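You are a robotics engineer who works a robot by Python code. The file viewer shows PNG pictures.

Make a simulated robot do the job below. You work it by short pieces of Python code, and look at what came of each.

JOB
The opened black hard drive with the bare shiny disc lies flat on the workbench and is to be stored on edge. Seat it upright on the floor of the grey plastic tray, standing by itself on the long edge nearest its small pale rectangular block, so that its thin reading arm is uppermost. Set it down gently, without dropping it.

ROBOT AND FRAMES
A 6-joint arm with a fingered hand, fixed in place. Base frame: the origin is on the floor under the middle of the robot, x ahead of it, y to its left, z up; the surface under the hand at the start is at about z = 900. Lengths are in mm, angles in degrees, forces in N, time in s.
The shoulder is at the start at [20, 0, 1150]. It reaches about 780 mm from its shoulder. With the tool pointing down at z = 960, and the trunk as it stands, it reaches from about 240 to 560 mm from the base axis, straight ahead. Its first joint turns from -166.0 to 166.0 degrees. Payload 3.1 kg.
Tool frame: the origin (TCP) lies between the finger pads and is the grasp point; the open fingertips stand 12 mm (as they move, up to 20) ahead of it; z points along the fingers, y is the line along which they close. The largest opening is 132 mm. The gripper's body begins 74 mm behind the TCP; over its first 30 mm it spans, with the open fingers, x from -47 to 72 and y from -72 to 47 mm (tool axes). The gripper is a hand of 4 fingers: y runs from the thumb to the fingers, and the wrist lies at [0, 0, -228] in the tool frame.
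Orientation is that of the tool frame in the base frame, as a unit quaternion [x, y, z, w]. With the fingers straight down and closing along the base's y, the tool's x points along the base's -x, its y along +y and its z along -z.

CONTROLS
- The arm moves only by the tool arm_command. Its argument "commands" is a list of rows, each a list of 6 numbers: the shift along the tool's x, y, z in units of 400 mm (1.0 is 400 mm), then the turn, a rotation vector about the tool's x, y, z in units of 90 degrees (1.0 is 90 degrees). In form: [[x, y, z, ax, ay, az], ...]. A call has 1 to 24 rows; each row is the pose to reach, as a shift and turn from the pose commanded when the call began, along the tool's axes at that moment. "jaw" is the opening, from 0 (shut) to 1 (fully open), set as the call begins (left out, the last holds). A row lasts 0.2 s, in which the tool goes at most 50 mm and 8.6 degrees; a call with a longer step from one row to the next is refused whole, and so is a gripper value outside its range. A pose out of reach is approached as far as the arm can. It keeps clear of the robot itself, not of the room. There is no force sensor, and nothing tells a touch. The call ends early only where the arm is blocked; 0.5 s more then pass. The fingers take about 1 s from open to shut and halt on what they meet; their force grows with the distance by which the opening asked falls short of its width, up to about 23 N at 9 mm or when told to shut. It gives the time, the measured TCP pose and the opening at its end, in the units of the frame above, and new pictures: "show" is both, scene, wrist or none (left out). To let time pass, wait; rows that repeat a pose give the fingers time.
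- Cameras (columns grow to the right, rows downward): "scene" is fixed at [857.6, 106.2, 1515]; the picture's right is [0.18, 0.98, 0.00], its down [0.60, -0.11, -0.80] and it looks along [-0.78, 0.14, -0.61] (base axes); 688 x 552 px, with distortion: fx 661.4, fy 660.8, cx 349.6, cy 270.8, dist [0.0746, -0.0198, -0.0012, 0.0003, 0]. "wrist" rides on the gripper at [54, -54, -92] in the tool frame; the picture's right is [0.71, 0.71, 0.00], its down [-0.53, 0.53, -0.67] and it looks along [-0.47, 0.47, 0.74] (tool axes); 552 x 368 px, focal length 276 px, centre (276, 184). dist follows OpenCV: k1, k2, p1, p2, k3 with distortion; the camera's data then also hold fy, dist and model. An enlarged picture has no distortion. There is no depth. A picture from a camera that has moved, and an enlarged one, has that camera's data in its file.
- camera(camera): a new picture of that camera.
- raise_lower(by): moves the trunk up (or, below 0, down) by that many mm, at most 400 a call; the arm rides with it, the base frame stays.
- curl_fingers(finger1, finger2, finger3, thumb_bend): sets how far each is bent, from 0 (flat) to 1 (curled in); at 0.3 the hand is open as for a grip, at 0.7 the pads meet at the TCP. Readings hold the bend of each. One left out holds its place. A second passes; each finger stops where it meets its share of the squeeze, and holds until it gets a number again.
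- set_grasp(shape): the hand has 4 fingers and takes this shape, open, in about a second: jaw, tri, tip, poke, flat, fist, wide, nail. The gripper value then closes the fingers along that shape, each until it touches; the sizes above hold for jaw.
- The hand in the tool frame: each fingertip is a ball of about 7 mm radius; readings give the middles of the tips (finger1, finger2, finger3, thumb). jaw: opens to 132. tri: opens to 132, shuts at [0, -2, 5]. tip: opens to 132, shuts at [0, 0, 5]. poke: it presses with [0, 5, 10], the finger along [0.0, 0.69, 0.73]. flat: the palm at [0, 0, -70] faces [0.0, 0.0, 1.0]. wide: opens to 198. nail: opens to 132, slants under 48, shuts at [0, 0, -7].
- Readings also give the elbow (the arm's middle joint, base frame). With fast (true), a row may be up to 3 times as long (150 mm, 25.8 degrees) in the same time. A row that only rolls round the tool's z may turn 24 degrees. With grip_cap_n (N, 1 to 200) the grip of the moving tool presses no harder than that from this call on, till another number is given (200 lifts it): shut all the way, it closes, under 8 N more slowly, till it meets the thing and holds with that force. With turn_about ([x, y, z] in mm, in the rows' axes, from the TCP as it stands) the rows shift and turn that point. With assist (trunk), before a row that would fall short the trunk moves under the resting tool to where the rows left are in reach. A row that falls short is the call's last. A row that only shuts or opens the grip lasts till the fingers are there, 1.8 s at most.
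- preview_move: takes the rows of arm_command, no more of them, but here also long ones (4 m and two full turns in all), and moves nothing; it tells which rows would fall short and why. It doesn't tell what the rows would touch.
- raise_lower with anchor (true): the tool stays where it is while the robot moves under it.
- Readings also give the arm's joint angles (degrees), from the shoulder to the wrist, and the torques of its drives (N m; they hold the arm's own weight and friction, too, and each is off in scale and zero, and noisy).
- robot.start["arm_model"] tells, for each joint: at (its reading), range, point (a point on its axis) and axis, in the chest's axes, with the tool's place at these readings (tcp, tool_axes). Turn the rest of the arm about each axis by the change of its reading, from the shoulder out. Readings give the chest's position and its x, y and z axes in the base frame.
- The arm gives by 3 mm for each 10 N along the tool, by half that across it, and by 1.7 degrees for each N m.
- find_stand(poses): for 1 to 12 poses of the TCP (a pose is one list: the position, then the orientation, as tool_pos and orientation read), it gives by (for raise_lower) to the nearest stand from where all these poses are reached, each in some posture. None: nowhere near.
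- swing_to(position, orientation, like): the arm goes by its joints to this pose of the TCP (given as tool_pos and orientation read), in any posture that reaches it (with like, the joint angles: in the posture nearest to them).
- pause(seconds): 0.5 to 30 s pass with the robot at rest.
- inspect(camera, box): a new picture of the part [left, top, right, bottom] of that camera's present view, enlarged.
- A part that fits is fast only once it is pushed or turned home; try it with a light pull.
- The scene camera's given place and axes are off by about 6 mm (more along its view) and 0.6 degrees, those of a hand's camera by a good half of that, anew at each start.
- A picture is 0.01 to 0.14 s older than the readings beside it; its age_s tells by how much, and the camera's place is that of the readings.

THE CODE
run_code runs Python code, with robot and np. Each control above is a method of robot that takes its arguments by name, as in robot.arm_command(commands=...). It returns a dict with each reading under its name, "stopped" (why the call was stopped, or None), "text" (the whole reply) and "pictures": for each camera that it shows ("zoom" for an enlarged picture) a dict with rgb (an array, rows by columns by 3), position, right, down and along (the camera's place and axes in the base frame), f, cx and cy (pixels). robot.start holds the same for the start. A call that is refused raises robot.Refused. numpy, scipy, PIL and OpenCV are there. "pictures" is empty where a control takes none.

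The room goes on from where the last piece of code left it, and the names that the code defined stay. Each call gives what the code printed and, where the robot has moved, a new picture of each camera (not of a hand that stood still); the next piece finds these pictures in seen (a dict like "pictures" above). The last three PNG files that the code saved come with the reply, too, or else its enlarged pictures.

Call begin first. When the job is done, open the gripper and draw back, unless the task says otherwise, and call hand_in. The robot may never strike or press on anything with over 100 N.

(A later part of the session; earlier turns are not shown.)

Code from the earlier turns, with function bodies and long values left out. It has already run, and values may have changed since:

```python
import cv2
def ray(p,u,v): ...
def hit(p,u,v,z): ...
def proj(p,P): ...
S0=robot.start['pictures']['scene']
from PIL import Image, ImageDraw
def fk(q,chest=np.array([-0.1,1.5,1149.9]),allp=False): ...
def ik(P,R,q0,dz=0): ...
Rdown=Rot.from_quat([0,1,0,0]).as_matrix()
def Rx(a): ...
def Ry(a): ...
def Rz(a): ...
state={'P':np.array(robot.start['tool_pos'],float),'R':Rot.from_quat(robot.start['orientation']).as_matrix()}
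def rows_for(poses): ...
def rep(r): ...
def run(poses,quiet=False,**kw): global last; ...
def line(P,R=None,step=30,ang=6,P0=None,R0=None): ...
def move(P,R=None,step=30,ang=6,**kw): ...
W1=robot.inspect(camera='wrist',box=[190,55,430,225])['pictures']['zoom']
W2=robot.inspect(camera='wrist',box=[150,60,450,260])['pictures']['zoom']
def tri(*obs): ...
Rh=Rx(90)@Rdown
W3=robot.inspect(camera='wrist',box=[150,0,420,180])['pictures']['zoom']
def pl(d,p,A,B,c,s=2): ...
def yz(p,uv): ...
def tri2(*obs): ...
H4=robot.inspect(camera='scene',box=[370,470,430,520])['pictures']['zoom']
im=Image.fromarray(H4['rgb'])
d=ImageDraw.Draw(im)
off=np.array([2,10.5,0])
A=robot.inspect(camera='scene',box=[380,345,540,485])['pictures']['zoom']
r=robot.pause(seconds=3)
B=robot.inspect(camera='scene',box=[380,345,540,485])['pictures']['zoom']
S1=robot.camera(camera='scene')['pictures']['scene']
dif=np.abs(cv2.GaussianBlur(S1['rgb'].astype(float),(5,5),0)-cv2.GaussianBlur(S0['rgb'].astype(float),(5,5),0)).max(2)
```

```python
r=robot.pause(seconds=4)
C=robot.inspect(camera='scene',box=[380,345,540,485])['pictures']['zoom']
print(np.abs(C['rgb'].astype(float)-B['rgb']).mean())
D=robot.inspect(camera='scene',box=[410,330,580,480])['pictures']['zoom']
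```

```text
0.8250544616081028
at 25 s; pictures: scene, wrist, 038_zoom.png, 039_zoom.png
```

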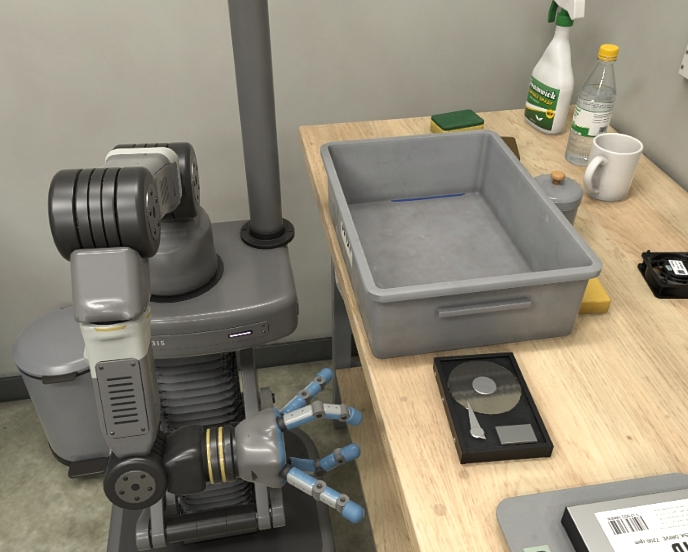

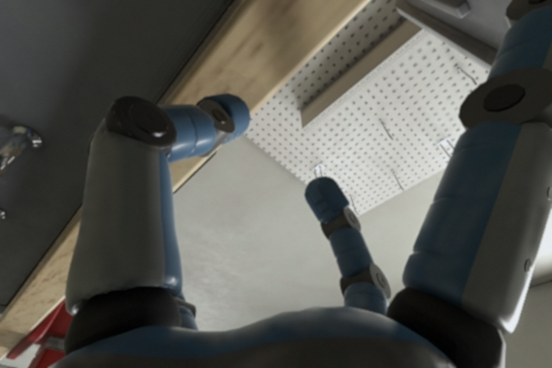

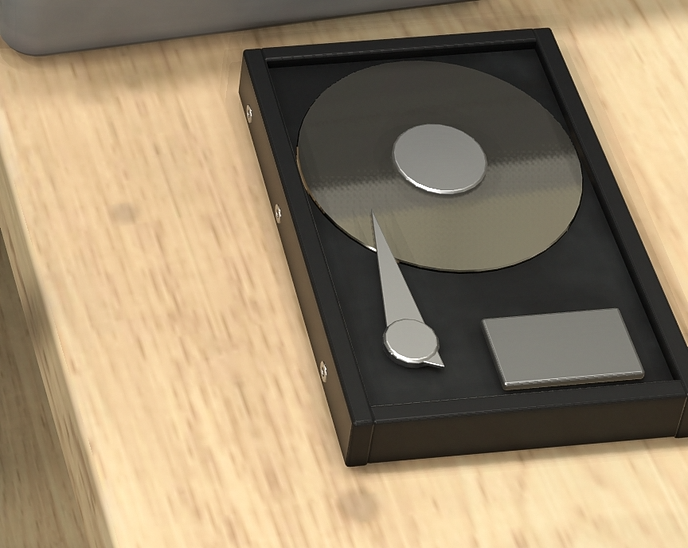

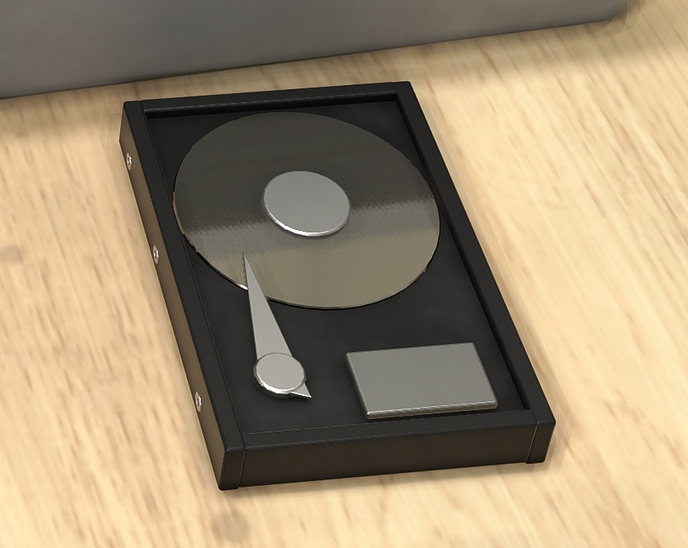

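```python
off=np.array([1.5,10.8,0])
cs={n:hit(D,*uv,919.5)+off for n,uv in dict(FL=(123,101),FR=(410,81),NR=(556,422),NL=(224,448)).items()}
for n,P in cs.items(): print(n,P)
cen=np.mean(list(cs.values()),0);ax=(cs['NL']+cs['NR']-cs['FL']-cs['FR'])/2
print(cen,np.degrees(np.arctan2(ax[1],ax[0])),np.linalg.norm(ax))
print('tray foot',hit(D,5,98,900)+off,hit(D,600,21,900)+off)
# tray rim height by wrist + scene
T=robot.inspect(camera='scene',box=[330,240,620,380])['pictures']['zoom']
print('mat',hit(S1,500,505,900)+off,hit(S1,560,491,900)+off,hit(S1,680,475,900)+off)
```

```text
FL [286.6 329.4 919.5]
FR [295.  430.6 919.5]
NR [441.4 419.7 919.5]
NL [432.6 318.5 919.5]
[363.9 374.6 919.5] -4.270065954720847 146.5926324063516
tray foot [258.9 295.3 900. ] [259.1 521.9 900. ]
mat [488.1 343.3 900. ] [482.9 411.5 900. ] [485.1 545.8 900. ]
at 25 s; pictures: 041_zoom.png
```

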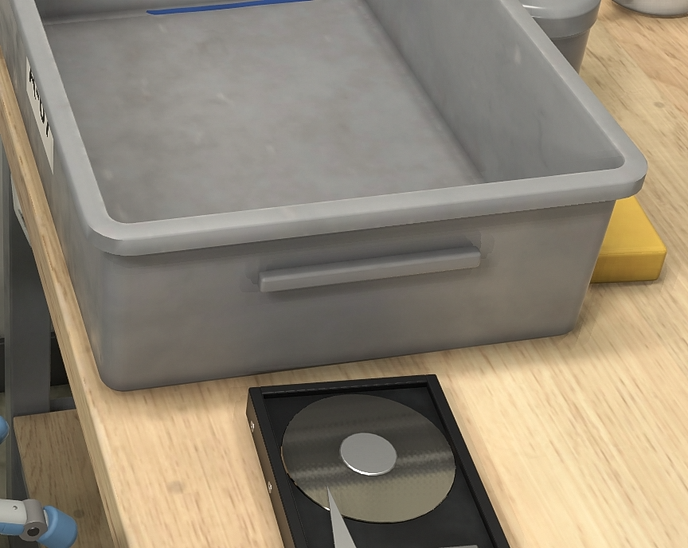

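```python
move([385,150,930],step=25)
move([385,130,990],Rdown,ang=7.5,jaw=1.0)
r=robot.raise_lower(by=100);state['P']=state['P']+[0,0,100];rep(r)
move([395,250,1000],step=35)
Rg=Rz(-4.3)@Rdown
r=move([390,345,985],Rg)
print(r['fingertips'])
W5=robot.inspect(camera='wrist',box=[120,0,440,214])['pictures']['zoom']
```

```text
t 26.3 pos [385.7, 148.6, 931.2] err [ 0.7 -1.4  1.2] rot err [ 0.   0.3 -0.2] gap 40.0 stopped None
  q [12.3, 56.8, 0.0, 103.1, 78.6, 94.2, -160.1] tq [-0.42, -9.58, -0.02, -1.72, 0.34, 0.78, 0.0]
t 29.2 pos [385.0, 130.0, 992.3] err [0.  0.  2.3] rot err [-0.2  0.  -0.1] gap 131.3 stopped None
  q [-19.5, 20.1, 0.0, 93.6, -0.2, 66.5, -70.3] tq [0.34, -7.86, -0.2, -3.55, 0.0, -0.04, -0.04]
t 31.0 pos [385.9, 129.8, 1088.3] err [ 0.9 -0.2 -1.7] rot err [-0.1  0.1  0. ] gap 131.3 stopped None
  q [-19.4, 20.3, 0.0, 93.4, 0.0, 66.5, -70.4] tq [0.11, -8.4, -0.12, -3.98, 0.01, 0.07, -0.08]
t 33.0 pos [396.7, 250.4, 999.4] err [ 1.7  0.4 -0.6] rot err [-0.1  0.   0. ] gap 131.3 stopped None
  q [-33.6, 39.7, 0.0, 81.5, 0.0, 58.9, -56.3] tq [0.68, -10.94, -0.21, -3.18, 0.01, -0.08, -0.05]
t 34.3 pos [390.3, 344.8, 985.4] err [ 0.3 -0.2  0.4] rot err [0.  0.  0.2] gap 131.3 stopped None
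  q [-42.8, 53.4, 0.0, 59.1, 0.0, 67.4, -43.0] tq [0.57, -12.34, -0.35, -3.48, 0.1, -0.07, -0.13]
[[96.4, -0.1, -8.6], [0.0, 72.4, 4.9], [-95.9, -0.8, -9.5], [0.1, -72.7, 5.6]]
at 34 s; pictures: scene, wrist, 047_zoom.png
```

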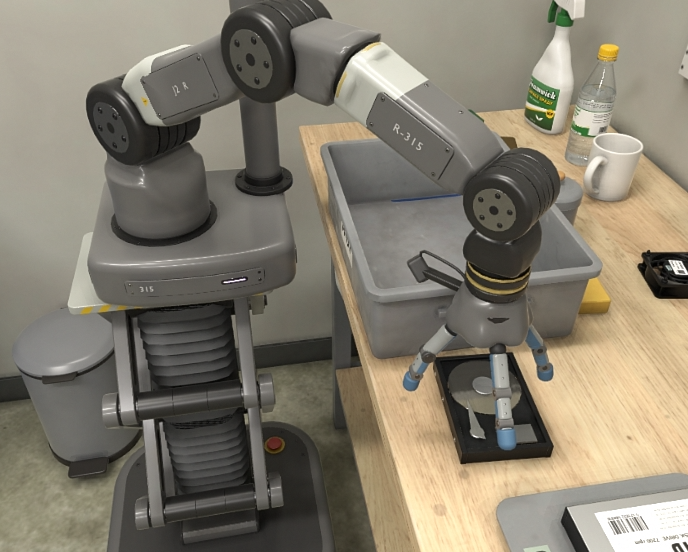

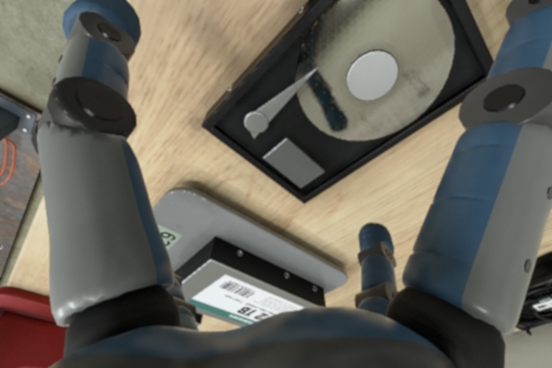

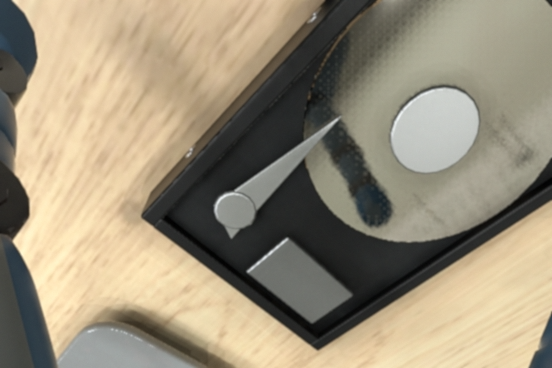

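```python
print(hit(W5,141,216,919.5),hit(W5,318,350,919.5),hit(W5,435,129,917.5))
move([385,373,960],step=15)
r=move([374,373.5,940],step=10)
H6=robot.inspect(camera='scene',box=[400,290,600,480])['pictures']['zoom']
```

```text
[432.3 315.4 919.5] [440.3 416.3 919.5] [341.1 372.9 917.5]
t 35.3 pos [385.2, 372.0, 959.3] err [ 0.2 -1.  -0.7] rot err [-0.1  0.1  0.2] gap 131.3 stopped None
  q [-45.5, 60.3, 0.0, 51.1, 0.0, 68.6, -40.3] tq [0.35, -13.08, -0.15, -3.49, 0.06, -0.02, -0.07]
t 36.4 pos [373.3, 371.2, 940.4] err [-0.7 -2.3  0.4] rot err [-0.1  0.1  0.1] gap 131.3 stopped None
  q [-46.3, 59.8, 0.0, 56.5, 0.1, 63.7, -39.5] tq [0.15, -12.96, -0.04, -3.43, 0.01, 0.04, -0.11]
at 36 s; pictures: scene, wrist, 051_zoom.png
```

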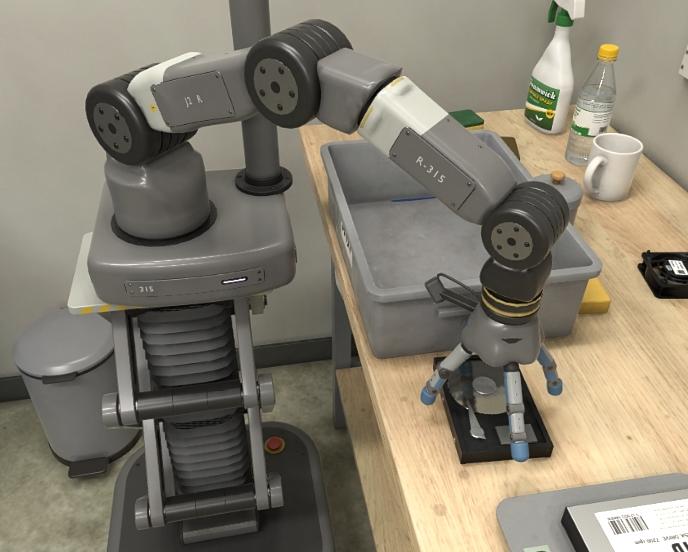

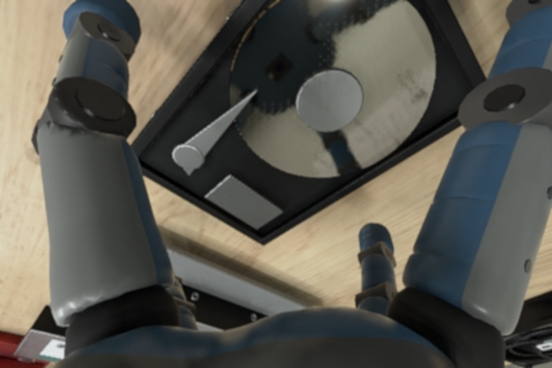

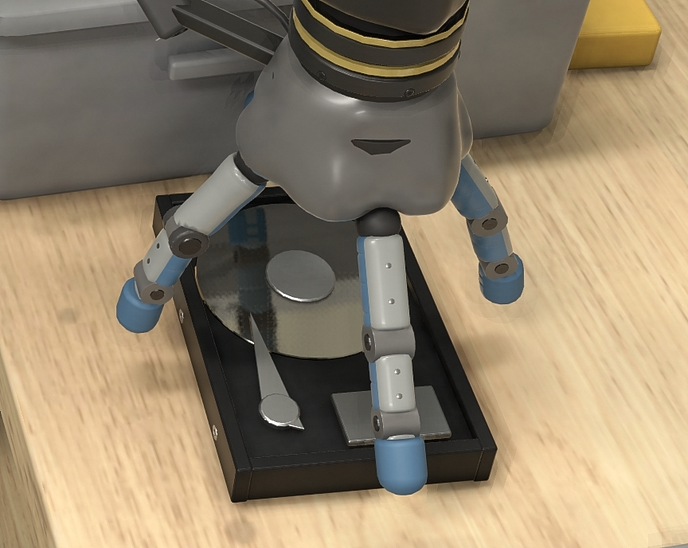

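```python
r=move([374,373.5,915.5],step=8)
print(r['fingertips'])
r=run([(state['P'],state['R'])]*4,jaw=0.0,grip_cap_n=15)
print(r['fingertips'],r['bend'])
H6=robot.inspect(camera='scene',box=[400,290,600,480])['pictures']['zoom']
```

```text
t 37.6 pos [376.3, 371.3, 915.3] err [ 2.3 -2.2 -0.2] rot err [0.  0.1 0.2] gap 131.3 stopped None
  q [-46.1, 62.6, 0.0, 56.2, 0.1, 61.1, -39.7] tq [0.29, -12.68, -0.34, -3.67, 0.0, 0.05, -0.08]
[[96.4, -0.1, -8.6], [0.0, 72.4, 4.9], [-95.9, -0.8, -9.5], [0.1, -72.7, 5.6]]
t 40.4 pos [376.0, 371.3, 915.7] err [ 2.  -2.2  0.2] rot err [-0.1  0.1  0.2] gap 97.6 stopped None
  q [-46.1, 62.6, 0.0, 56.2, 0.1, 61.2, -39.7] tq [0.6, -12.01, -0.1, -3.9, -0.11, 0.05, -0.09]
[[87.3, -0.2, -1.2], [-0.2, 53.8, 5.7], [-80.0, 0.2, 2.2], [0.1, -55.6, 5.9]] [0.15, 0.41, 0.22, 0.42]
at 40 s; pictures: scene, wrist, 055_zoom.png
```

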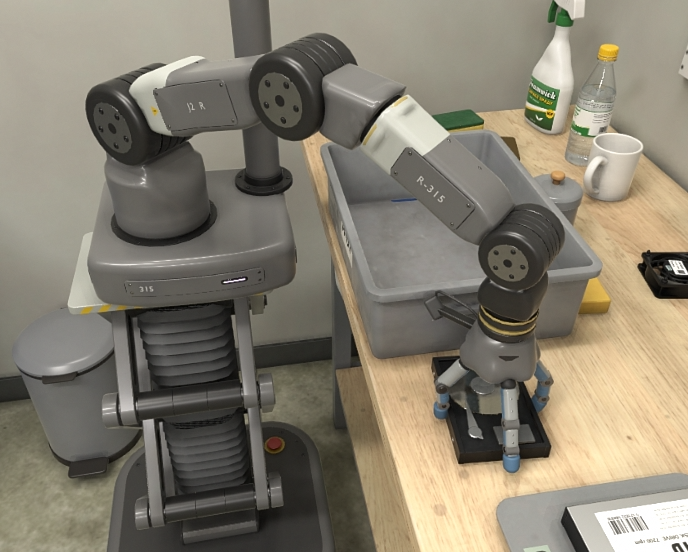

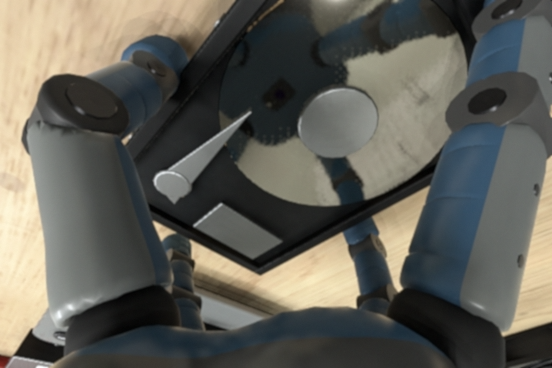

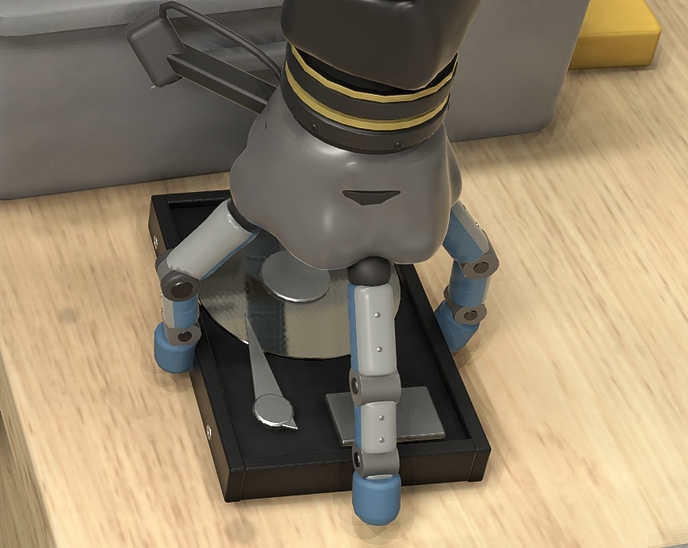

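```python
r=move([394,320,916],Rdown,step=7)
print(r['fingertips'])
r=move([394,273,916],Rdown,step=7)
print(r['fingertips'])
H7=robot.inspect(camera='scene',box=[320,330,520,520])['pictures']['zoom']
```

```text
t 42.6 pos [395.0, 317.9, 916.6] err [ 1.  -2.1  0.6] rot err [-0.1  0.3  0. ] gap 97.5 stopped None
  q [-40.1, 57.1, 0.0, 67.4, 0.2, 55.8, -50.0] tq [0.38, -12.6, -0.14, -3.86, -0.23, 0.05, -0.05]
[[87.3, -0.2, -1.2], [-0.2, 53.8, 5.7], [-80.3, 0.3, 2.1], [0.1, -55.6, 5.9]]
t 44.4 pos [395.2, 271.1, 915.7] err [ 1.2 -1.9 -0.3] rot err [ 0.   0.3 -0.1] gap 97.7 stopped None
  q [-35.7, 51.3, 0.0, 79.2, 0.2, 49.7, -54.4] tq [0.81, -10.96, -0.41, -3.15, -0.39, 0.12, -0.06]
[[87.3, -0.2, -1.2], [-0.2, 53.8, 5.7], [-80.3, 0.3, 2.1], [0.1, -55.6, 5.9]]
at 44 s; pictures: scene, wrist, 059_zoom.png
```

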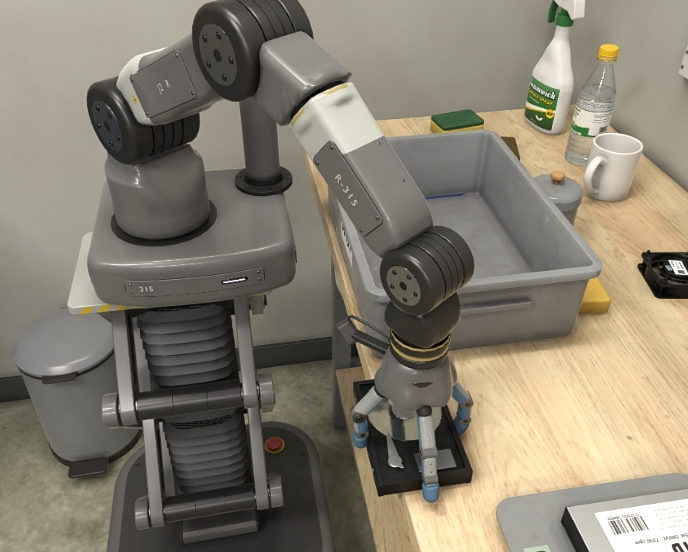

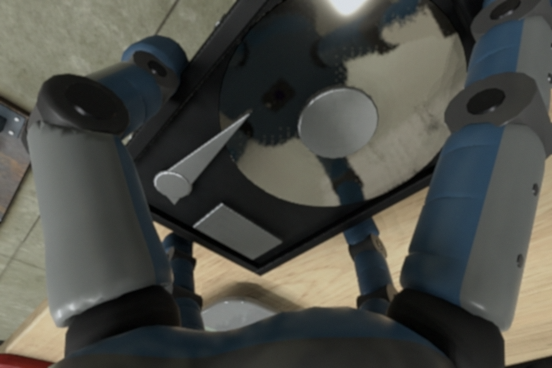

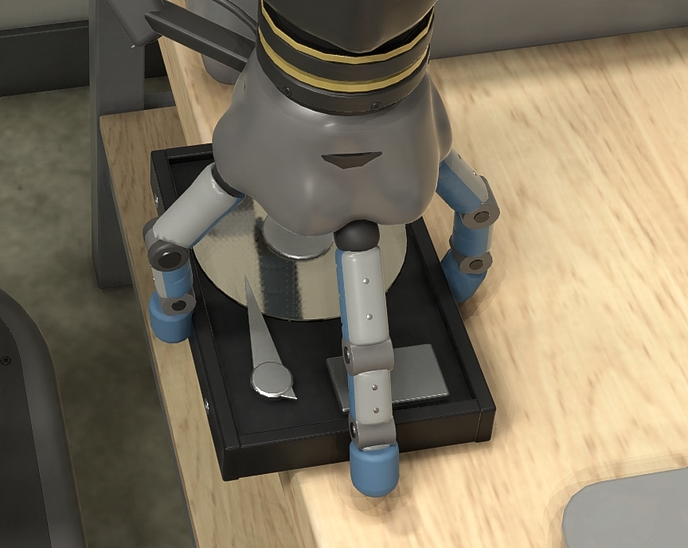

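```python
r=run([(state['P'],state['R'])]*4,jaw=1.0,grip_cap_n=200)
print(r['fingertips'])
move([394,273,975],step=12)
r=move([350,190,1050],step=25)
W6=robot.inspect(camera='wrist',box=[190,45,430,215])['pictures']['zoom']
E=robot.inspect(camera='scene',box=[335,365,495,515])['pictures']['zoom']
```

```text
t 46.5 pos [395.0, 271.3, 915.8] err [ 1.  -1.7 -0.2] rot err [-0.1  0.2  0. ] gap 131.5 stopped None
  q [-35.8, 51.2, 0.0, 79.3, 0.0, 49.6, -54.2] tq [0.17, -11.07, -0.18, -3.28, 0.02, 0.02, -0.06]
[[92.6, -0.4, -6.0], [-0.5, 72.1, 5.4], [-93.3, -0.2, -6.8], [0.0, -73.1, 4.7]]
t 48.1 pos [395.2, 271.6, 976.1] err [ 1.2 -1.4  1.1] rot err [-0.1  0.2  0. ] gap 131.5 stopped None
  q [-35.9, 44.6, 0.0, 77.8, 0.0, 57.7, -54.2] tq [-0.01, -10.61, -0.09, -3.59, -0.03, 0.02, -0.06]
t 49.5 pos [351.1, 189.4, 1051.3] err [ 1.1 -0.6  1.3] rot err [-0.1  0.1  0. ] gap 131.5 stopped None
  q [-29.5, 21.5, 0.0, 100.3, 0.0, 58.3, -60.5] tq [-0.42, -8.02, -0.22, -3.37, -0.08, 0.03, -0.01]
at 49 s; pictures: scene, wrist, 064_zoom.png, 065_zoom.png
```

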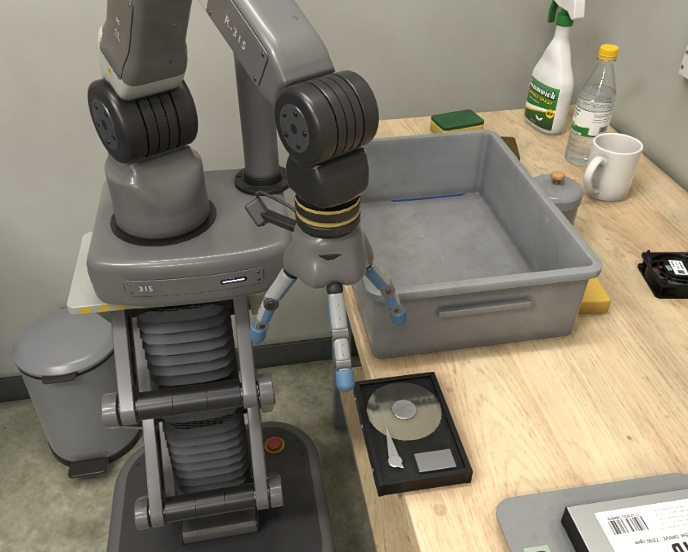

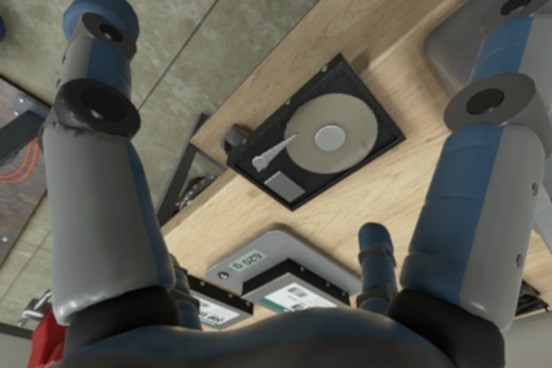

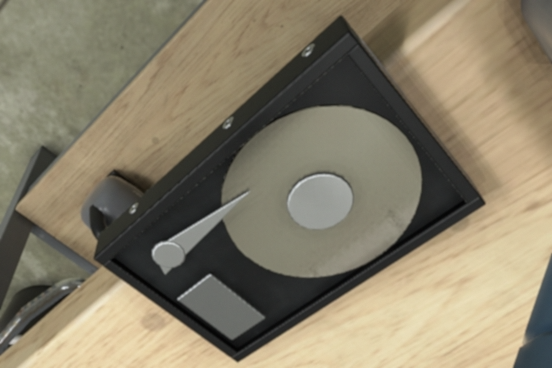

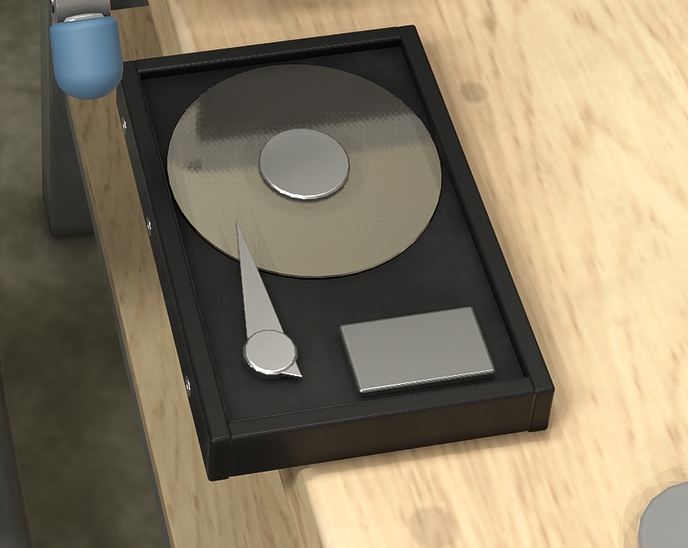

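```python
for n,uv in dict(FL=(357,38),FR=(486,203),NR=(238,361),NL=(94,260)).items(): print(n,hit(W6,*uv,919.5))
for n,uv in dict(s1=(307.5,49.5),s2=(228,123.5),s3=(133.5,209)).items(): print(n,hit(W6,*uv,906))
for n,uv in dict(FR=(415,25),NR=(554,387),NL=(207,443)).items(): print(n,hit(E,*uv,919.5)+[1.5,10.5,0])
for n,uv in dict(s1=(124,124),s2=(149,225),s3=(187,386)).items(): print(n,hit(E,*uv,906)+[2,10.2,0])
move([385,130,1090],step=35)
r=robot.raise_lower(by=-100);state['P']=state['P']+[0,0,-100];rep(r)
move([385,150,930],Rh,ang=7.5)
r=move([384.5,150,908],jaw=44/132)
W7=robot.inspect(camera='wrist',box=[150,0,420,180])['pictures']['zoom']
```

```text
FL [307.9 225.3 919.5]
FR [308.6 322.8 919.5]
NR [454.4 321.  919.5]
NL [454.8 221.2 919.5]
s1 [324.7 220.8 906. ]
s2 [367.2 221.1 906. ]
s3 [427.5 220.8 906. ]
FR [310.8 322.6 919.5]
NR [457.  322.  919.5]
NL [457.4 219.4 919.5]
s1 [325.  220.4 906. ]
s2 [367.7 220.3 906. ]
s3 [428.6 219.8 906. ]
t 50.5 pos [384.9, 130.0, 1090.9] err [-0.1  0.   0.9] rot err [0.  0.1 0.1] gap 131.5 stopped None
  q [-19.4, 19.8, 0.0, 93.8, 0.0, 66.4, -70.7] tq [-0.17, -8.09, -0.12, -3.49, -0.11, -0.04, -0.06]
t 52.2 pos [384.4, 128.8, 991.5] err [-0.6 -1.2  1.5] rot err [-0.1  0.1  0. ] gap 131.5 stopped None
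  q [-19.5, 19.8, 0.0, 93.8, -0.1, 66.4, -70.6] tq [-0.31, -7.6, -0.38, -3.78, -0.05, -0.05, 0.0]
t 55.8 pos [385.0, 149.2, 930.7] err [ 0.  -0.8  0.7] rot err [-0.2 -0.  -0. ] gap 131.5 stopped None
  q [12.2, 56.6, 0.0, 103.4, 78.5, 94.1, -160.3] tq [-0.17, -10.57, -0.3, -1.19, 0.27, 0.62, -0.05]
t 56.5 pos [383.8, 148.8, 908.0] err [-0.7 -1.2  0. ] rot err [-0.2 -0.  -0. ] gap 104.0 stopped None
  q [12.3, 60.8, 0.0, 101.3, 78.3, 93.7, -162.3] tq [0.48, -10.83, -0.22, -1.41, 0.23, 0.64, -0.06]
at 57 s; pictures: scene, wrist, 071_zoom.png
```

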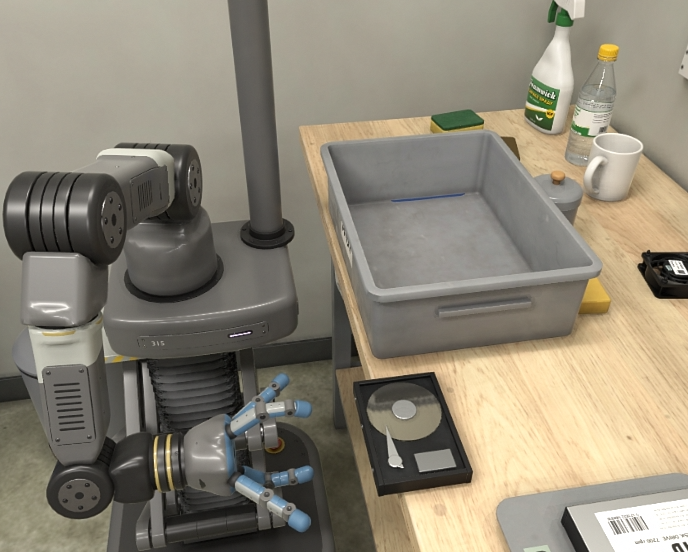

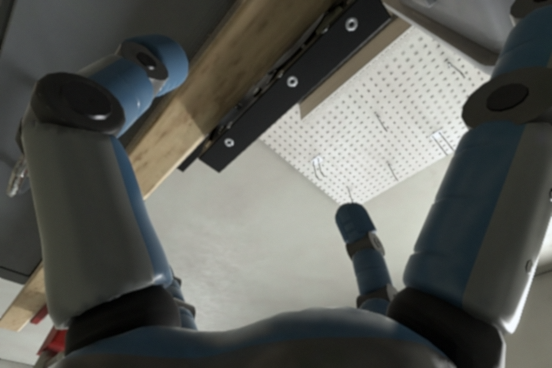

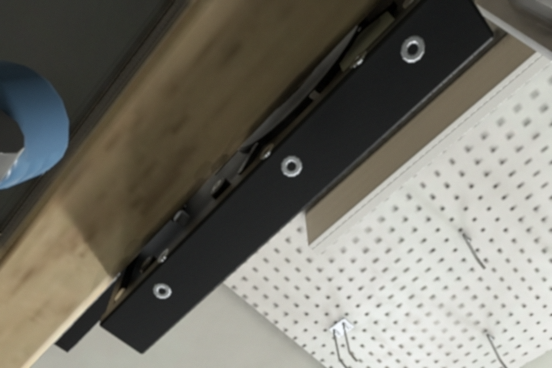

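```python
for n,a,b in (('s1',(307.5,49.5),(413,49)),('s2',(228,123.5),(291.5,166.5)),('s3',(133.5,209),(162,291)),('NL',(94,260),(142,353))): print(n,*tri((W6,a),(W7,b)))
r=run([(state['P'],state['R'])]*3,jaw=17/132);print(r['fingertips'],r['bend'])
H8=robot.inspect(camera='scene',box=[220,380,340,500])['pictures']['zoom']
W8=robot.inspect(camera='wrist',box=[130,80,400,260])['pictures']['zoom']
r=run([(state['P'],state['R'])]*3,jaw=0);print(r['fingertips'],r['bend'])
r=run([(state['P'],state['R'])]*3,jaw=44/132);print(r['fingertips'],r['bend'])
```

```text
s1 [325.5 220.7 906.3] [0.8 0.8]
s2 [368.  220.8 906.4] [0.9 0.9]
s3 [428.3 220.3 906.1] [0.9 0.9]
NL [456.2 221.3 918.4] [0.7 0.7]
t 59.2 pos [383.8, 148.8, 908.3] err [-0.7 -1.2  0.3] rot err [-0.2 -0.  -0. ] gap 16.3 stopped None
  q [12.3, 60.7, 0.0, 101.3, 78.3, 93.7, -162.3] tq [-0.11, -10.25, -0.55, -1.33, 0.25, 0.69, -0.02]
[[94.4, -0.1, -7.9], [-0.7, 14.5, 5.2], [-92.8, 0.4, -6.8], [0.7, -15.0, 4.5]] [0.06, 0.65, 0.07, 0.65]
t 60.7 pos [383.8, 148.8, 908.3] err [-0.7 -1.2  0.3] rot err [-0.2 -0.  -0. ] gap 0.0 stopped None
  q [12.3, 60.7, 0.0, 101.3, 78.3, 93.7, -162.3] tq [0.1, -10.4, -0.48, -1.27, 0.24, 0.73, -0.04]
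[[87.7, 0.3, -3.0], [-0.2, 4.2, 4.6], [-87.0, -0.5, -2.4], [-0.1, -2.9, 4.2]] [0.13, 0.71, 0.16, 0.7]
t 62.4 pos [383.8, 148.8, 908.3] err [-0.7 -1.2  0.3] rot err [-0.2 -0.  -0. ] gap 43.5 stopped None
  q [12.3, 60.7, 0.0, 101.3, 78.3, 93.7, -162.3] tq [0.07, -10.46, -0.08, -1.55, 0.28, 0.73, -0.03]
[[95.2, 0.3, -8.3], [-0.7, 27.9, 4.9], [-95.7, -0.1, -8.9], [-0.8, -28.7, 6.5]] [0.06, 0.57, 0.06, 0.57]
at 62 s; pictures: scene, wrist, 074_zoom.png, 075_zoom.png
```

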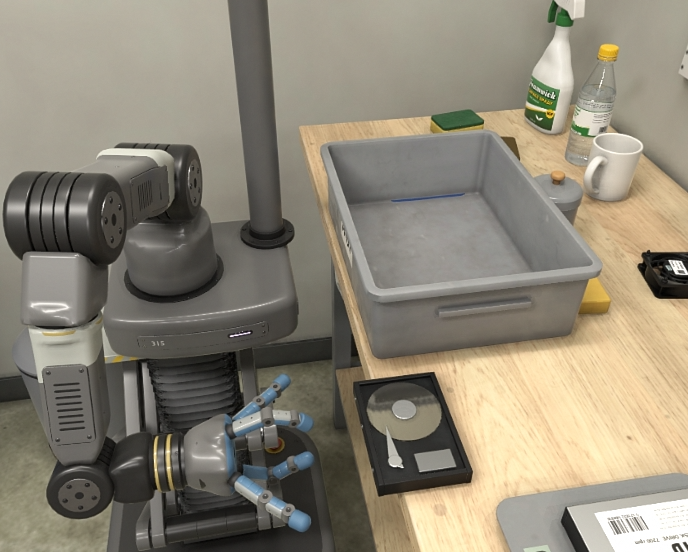

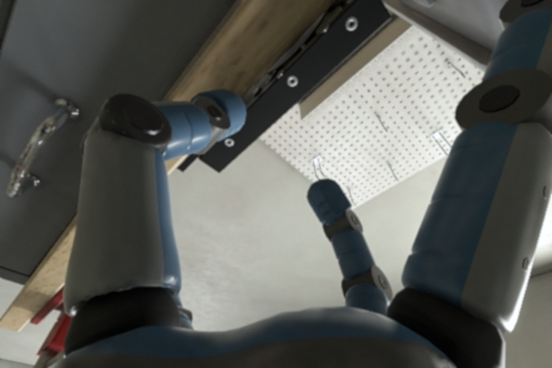

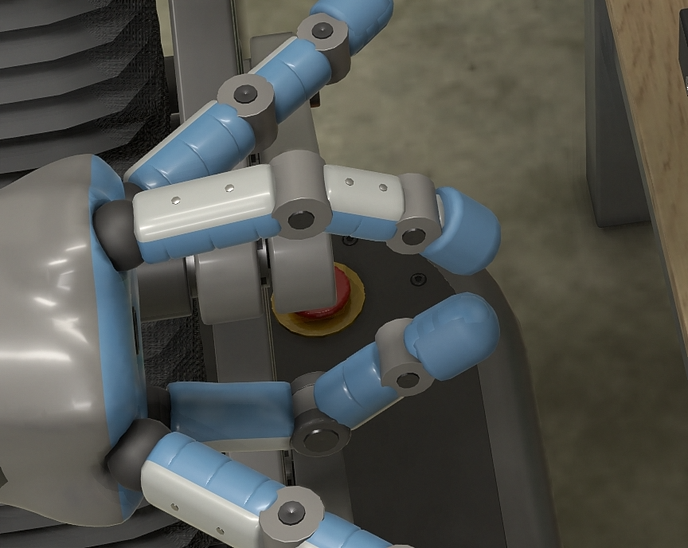

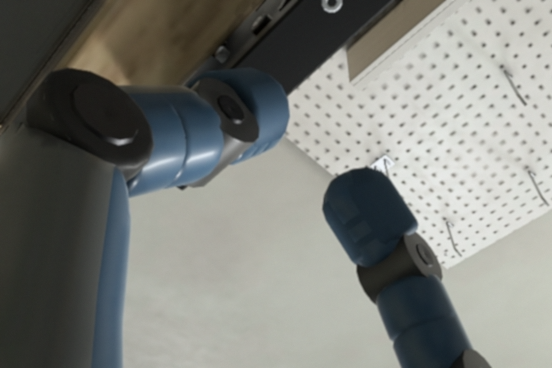

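```python
r=move([384,203,909],step=12)
r=robot.pause(seconds=1.5);rep(r)
H9=robot.inspect(camera='scene',box=[300,380,440,492])['pictures']['zoom']
```

```text
t 64.0 pos [381.6, 203.4, 908.5] err [-2.4  0.4 -0.5] rot err [-0.2 -0.  -0. ] gap 43.5 stopped None
  q [4.0, 59.9, 0.0, 103.9, 86.1, 91.0, -163.7] tq [0.28, -10.48, -0.19, -1.37, 0.18, 0.69, -0.05]
t 65.5 pos [381.7, 203.3, 908.5] err [-2.3  0.3 -0.5] rot err [-0.2 -0.  -0. ] gap 43.5 stopped None
  q [4.0, 59.9, 0.0, 103.9, 86.1, 91.0, -163.7] tq [0.09, -10.43, -0.53, -1.32, 0.22, 0.72, -0.04]
at 65 s; pictures: scene, wrist, 081_zoom.png
```

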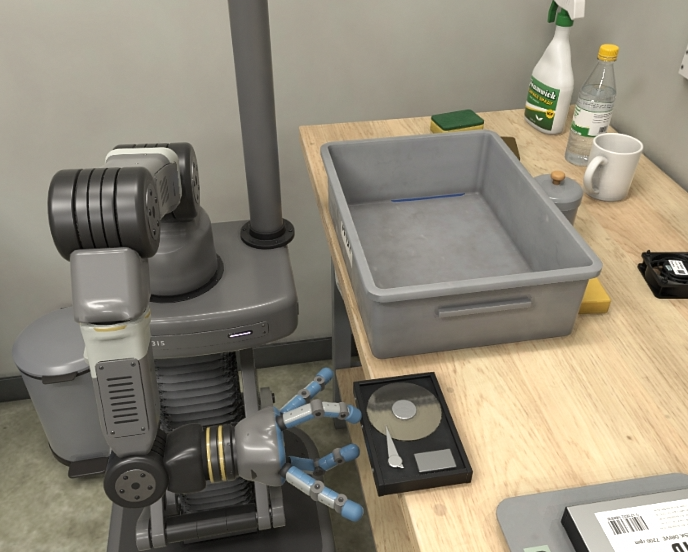

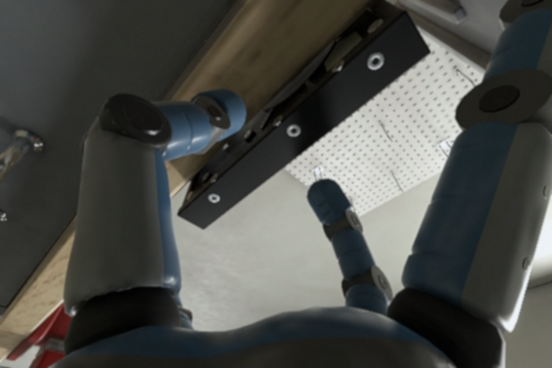

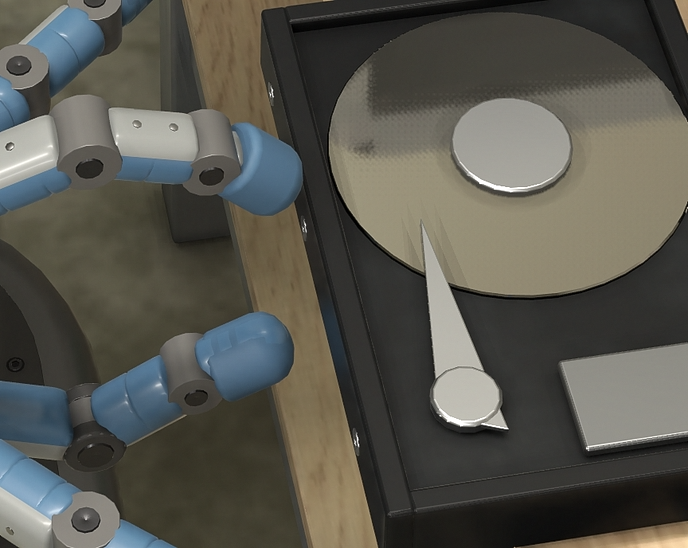

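```python
r=move([385,225,910],step=6)
H9=robot.inspect(camera='scene',box=[300,380,440,492])['pictures']['zoom']
W9=robot.inspect(camera='wrist',box=[130,60,400,240])['pictures']['zoom']
```

```text
t 67.2 pos [384.2, 223.5, 911.6] err [-0.8 -1.5  1.6] rot err [-0.2 -0.  -0. ] gap 43.5 stopped None
  q [0.7, 59.3, 0.0, 104.1, 89.3, 90.1, -163.3] tq [0.4, -10.68, -0.2, -1.23, 0.17, 0.75, 0.0]
at 67 s; pictures: scene, wrist, 084_zoom.png, 085_zoom.png
```

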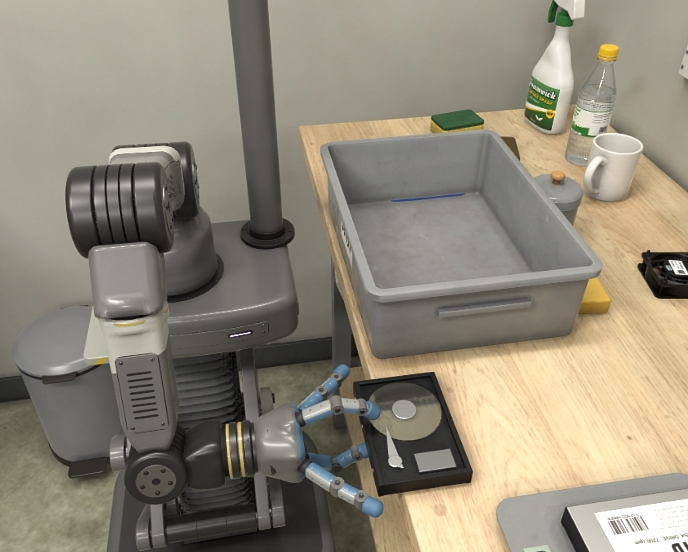

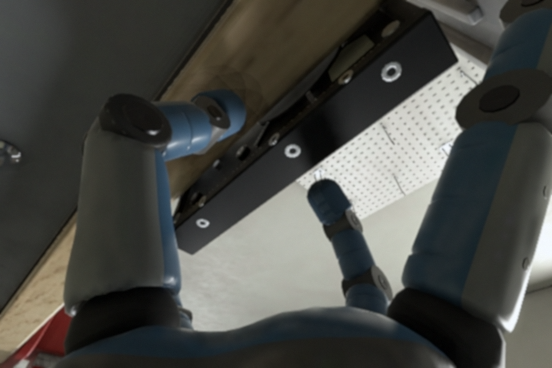

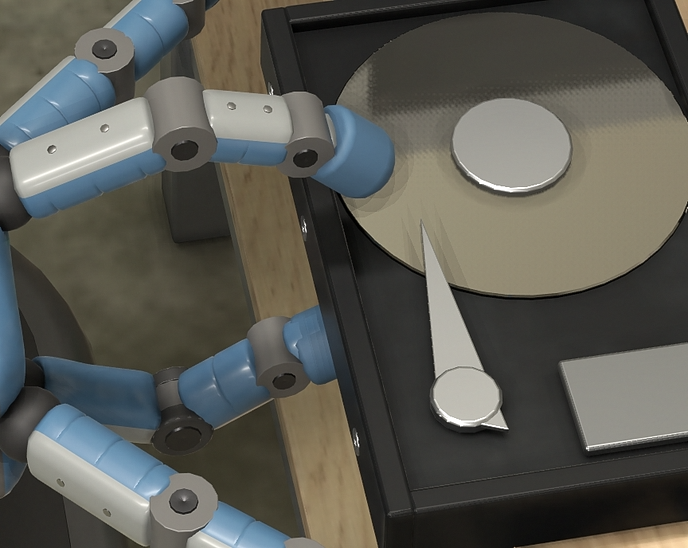

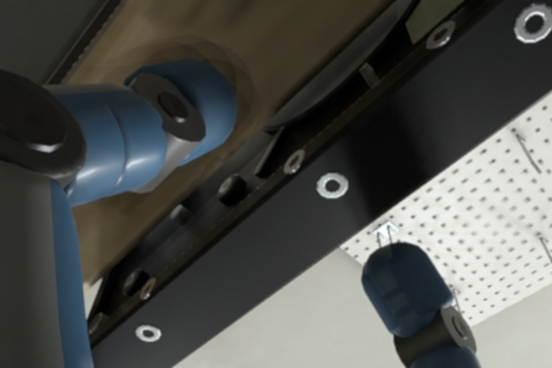

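```python
r=move([384.5,226.5,908],step=6)
r=run([(state['P'],state['R'])]*4,jaw=0,grip_cap_n=200);print(r['fingertips'],r['bend'])
H9=robot.inspect(camera='scene',box=[300,380,440,492])['pictures']['zoom']
W9=robot.inspect(camera='wrist',box=[130,60,400,240])['pictures']['zoom']
```

```text
t 67.9 pos [384.3, 226.3, 911.6] err [-0.2 -0.2  3.6] rot err [-0.2 -0.  -0. ] gap 43.5 stopped None
  q [0.4, 59.6, 0.0, 104.0, 89.5, 90.0, -163.4] tq [-0.16, -9.62, -0.21, -1.44, 0.22, 0.74, -0.08]
t 70.2 pos [383.8, 225.7, 909.6] err [-0.7 -0.8  1.6] rot err [-0.2  0.2 -0. ] gap 14.4 stopped None
  q [0.4, 59.6, 0.0, 104.0, 89.6, 90.0, -163.5] tq [-0.07, -11.49, -0.49, -1.62, 0.3, 1.21, -0.03]
[[79.6, 0.3, 2.3], [0.0, 13.6, 4.3], [-85.6, -0.4, -0.9], [-0.1, -13.0, 5.1]] [0.24, 0.66, 0.18, 0.66]
at 70 s; pictures: scene, wrist, 089_zoom.png, 090_zoom.png
```

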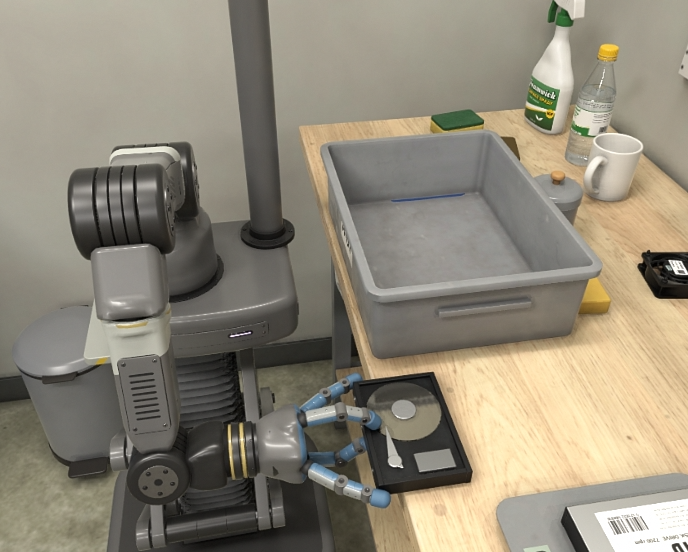

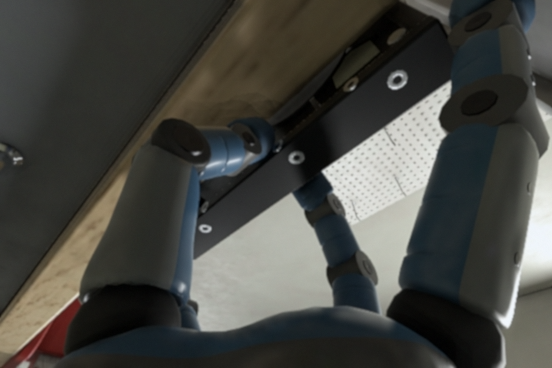

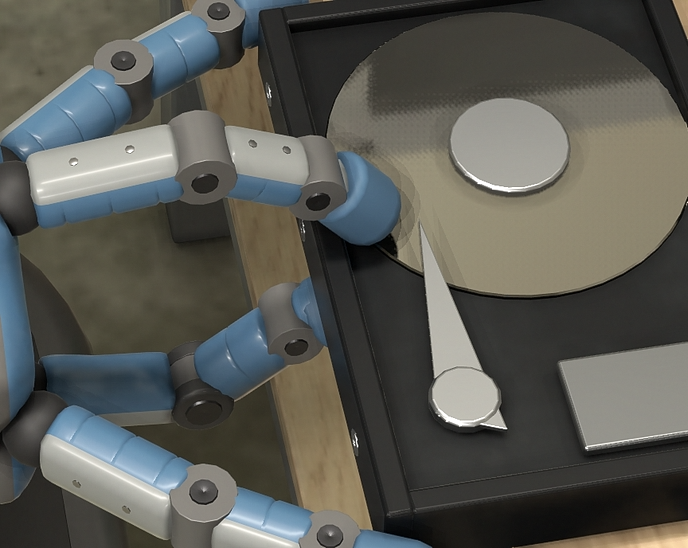

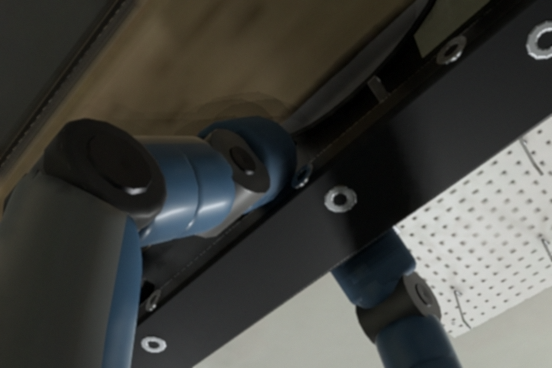

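```python
Wg=robot.camera(camera='wrist')['pictures']['wrist']
piv=np.array([384.5,322.8,898.4]);v=state['P']-piv
def tiltpose(a,lift): return (piv+Rx(-a)@v+[0,0,lift],Rx(-a)@Rh)
r=run([tiltpose(a,a/18*3) for a in np.arange(2,18.1,2)]);print(r['fingertips'])
H9=robot.inspect(camera='scene',box=[300,350,500,510])['pictures']['zoom']
W9=robot.inspect(camera='wrist',box=[130,60,400,240])['pictures']['zoom']
```

```text
t 72.5 pos [383.2, 234.1, 940.2] err [-1.3 -0.1 -0.1] rot err [ 0.2  0.1 -0.2] gap 14.5 stopped None
  q [-2.6, 41.3, 0.0, 111.0, 83.8, 73.0, -150.9] tq [-0.11, -10.94, -0.03, -2.49, 0.72, 1.21, -0.09]
[[77.7, 0.0, 3.3], [0.0, 13.6, 4.3], [-85.6, -0.4, -0.9], [-0.1, -13.0, 5.1]]
at 72 s; pictures: scene, wrist, 094_zoom.png, 095_zoom.png
```

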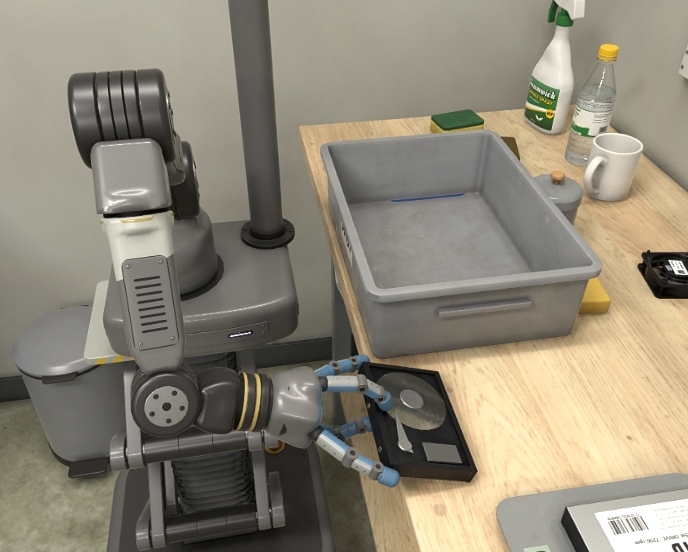

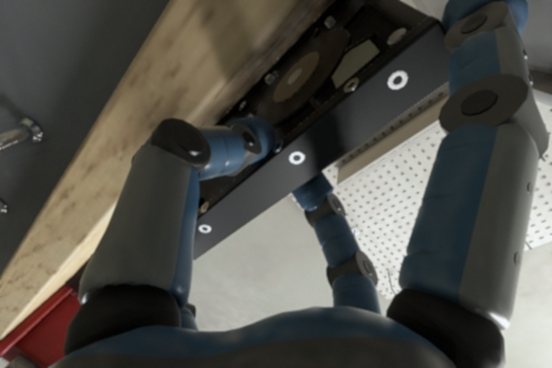

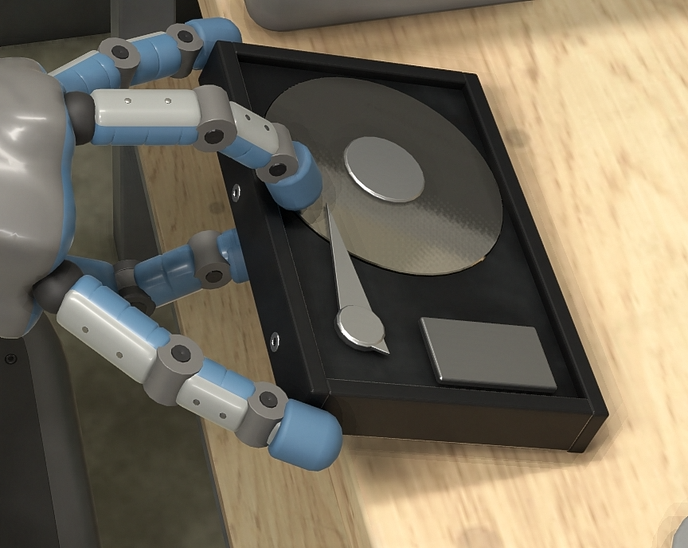

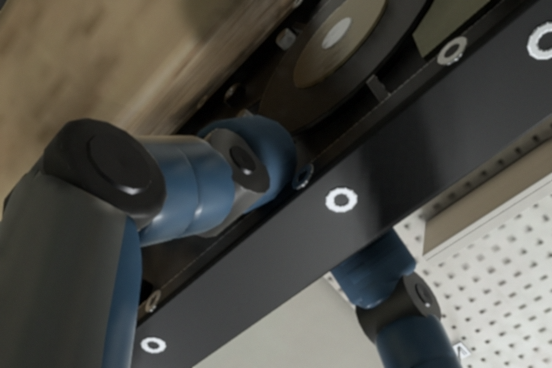

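```python
r=run([tiltpose(a,3+(a-18)/72*5) for a in np.arange(21,54.1,3)]);print(r['fingertips'])
if r['finger_gap']>12:
    r=run([tiltpose(a,3+(a-18)/72*5) for a in np.arange(57,90.1,3)]);print(r['fingertips'])
H9=robot.inspect(camera='scene',box=[380,290,560,480])['pictures']['zoom']
```

```text
t 75.4 pos [384.8, 273.1, 989.6] err [ 0.3 -0.9  2.1] rot err [-0.3  0.   0. ] gap 14.5 stopped None
  q [-20.9, 23.6, 0.0, 98.5, 43.6, 52.4, -94.9] tq [-0.23, -10.44, -0.22, -4.29, 0.75, 0.02, -0.09]
[[77.7, 0.0, 3.3], [0.0, 13.6, 4.3], [-83.8, 0.0, -1.0], [-0.1, -13.0, 5.1]]
t 78.2 pos [384.7, 331.6, 1003.3] err [ 0.2 -0.8  0.6] rot err [ 0.1  0.2 -0.1] gap 13.8 stopped None
  q [-42.1, 45.0, 0.0, 49.7, 0.3, 85.2, -47.8] tq [0.65, -13.34, -0.3, -4.59, 0.1, -0.1, -0.13]
[[77.7, 0.0, 3.3], [0.0, 13.6, 4.3], [-83.8, 0.0, -1.0], [0.2, -12.2, 5.6]]
at 78 s; pictures: scene, wrist, 099_zoom.png
```

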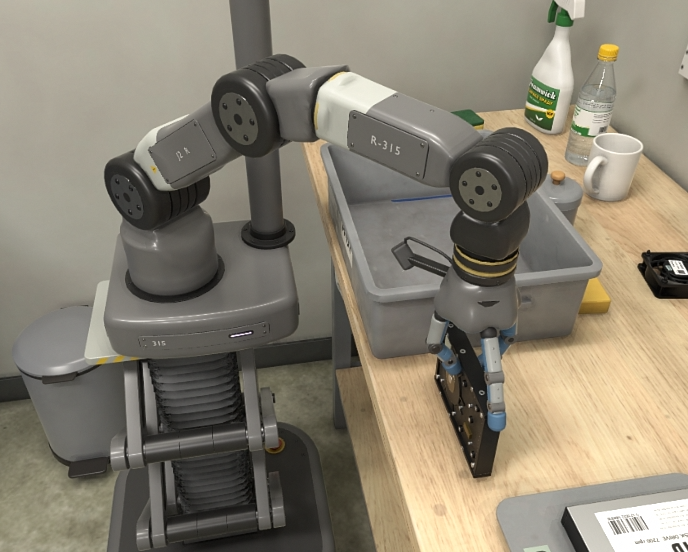

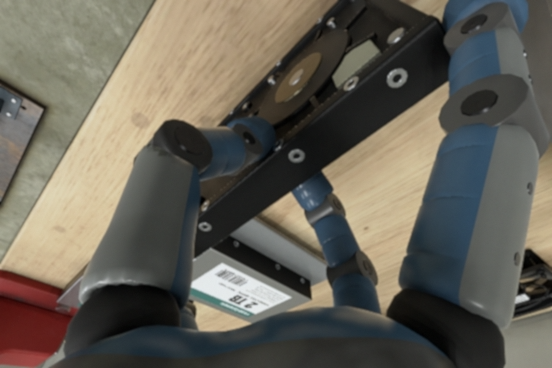

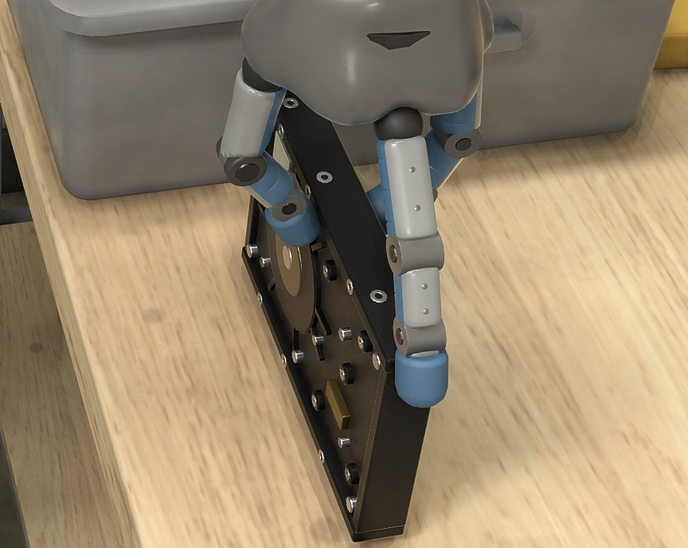

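```python
r=robot.raise_lower(by=40);state['P']=state['P']+[0,0,40];rep(r)
if r['finger_gap']>12:
    r=robot.raise_lower(by=125);state['P']=state['P']+[0,0,125];rep(r)
print(r['fingertips'],r['trunk travel left (down, up)'])
```

```text
t 79.3 pos [384.6, 333.3, 1043.7] err [0.1 0.9 1. ] rot err [ 0.2  0.2 -0.1] gap 13.8 stopped None
  q [-42.1, 45.2, 0.0, 49.1, 0.3, 85.6, -47.8] tq [0.11, -13.61, -0.11, -5.02, -0.02, 0.08, -0.04]
t 81.4 pos [384.4, 332.4, 1166.6] err [-0.1 -0.  -1.1] rot err [ 0.1  0.3 -0.1] gap 13.8 stopped None
  q [-42.1, 44.9, 0.0, 49.9, 0.3, 85.2, -47.9] tq [0.16, -13.89, -0.36, -5.06, -0.01, 0.06, -0.06]
[[77.7, 0.0, 3.3], [0.0, 13.6, 4.3], [-83.8, 0.0, -1.0], [0.2, -12.2, 5.6]] [-340.0, 46.0]
at 81 s; pictures: scene, wrist
```

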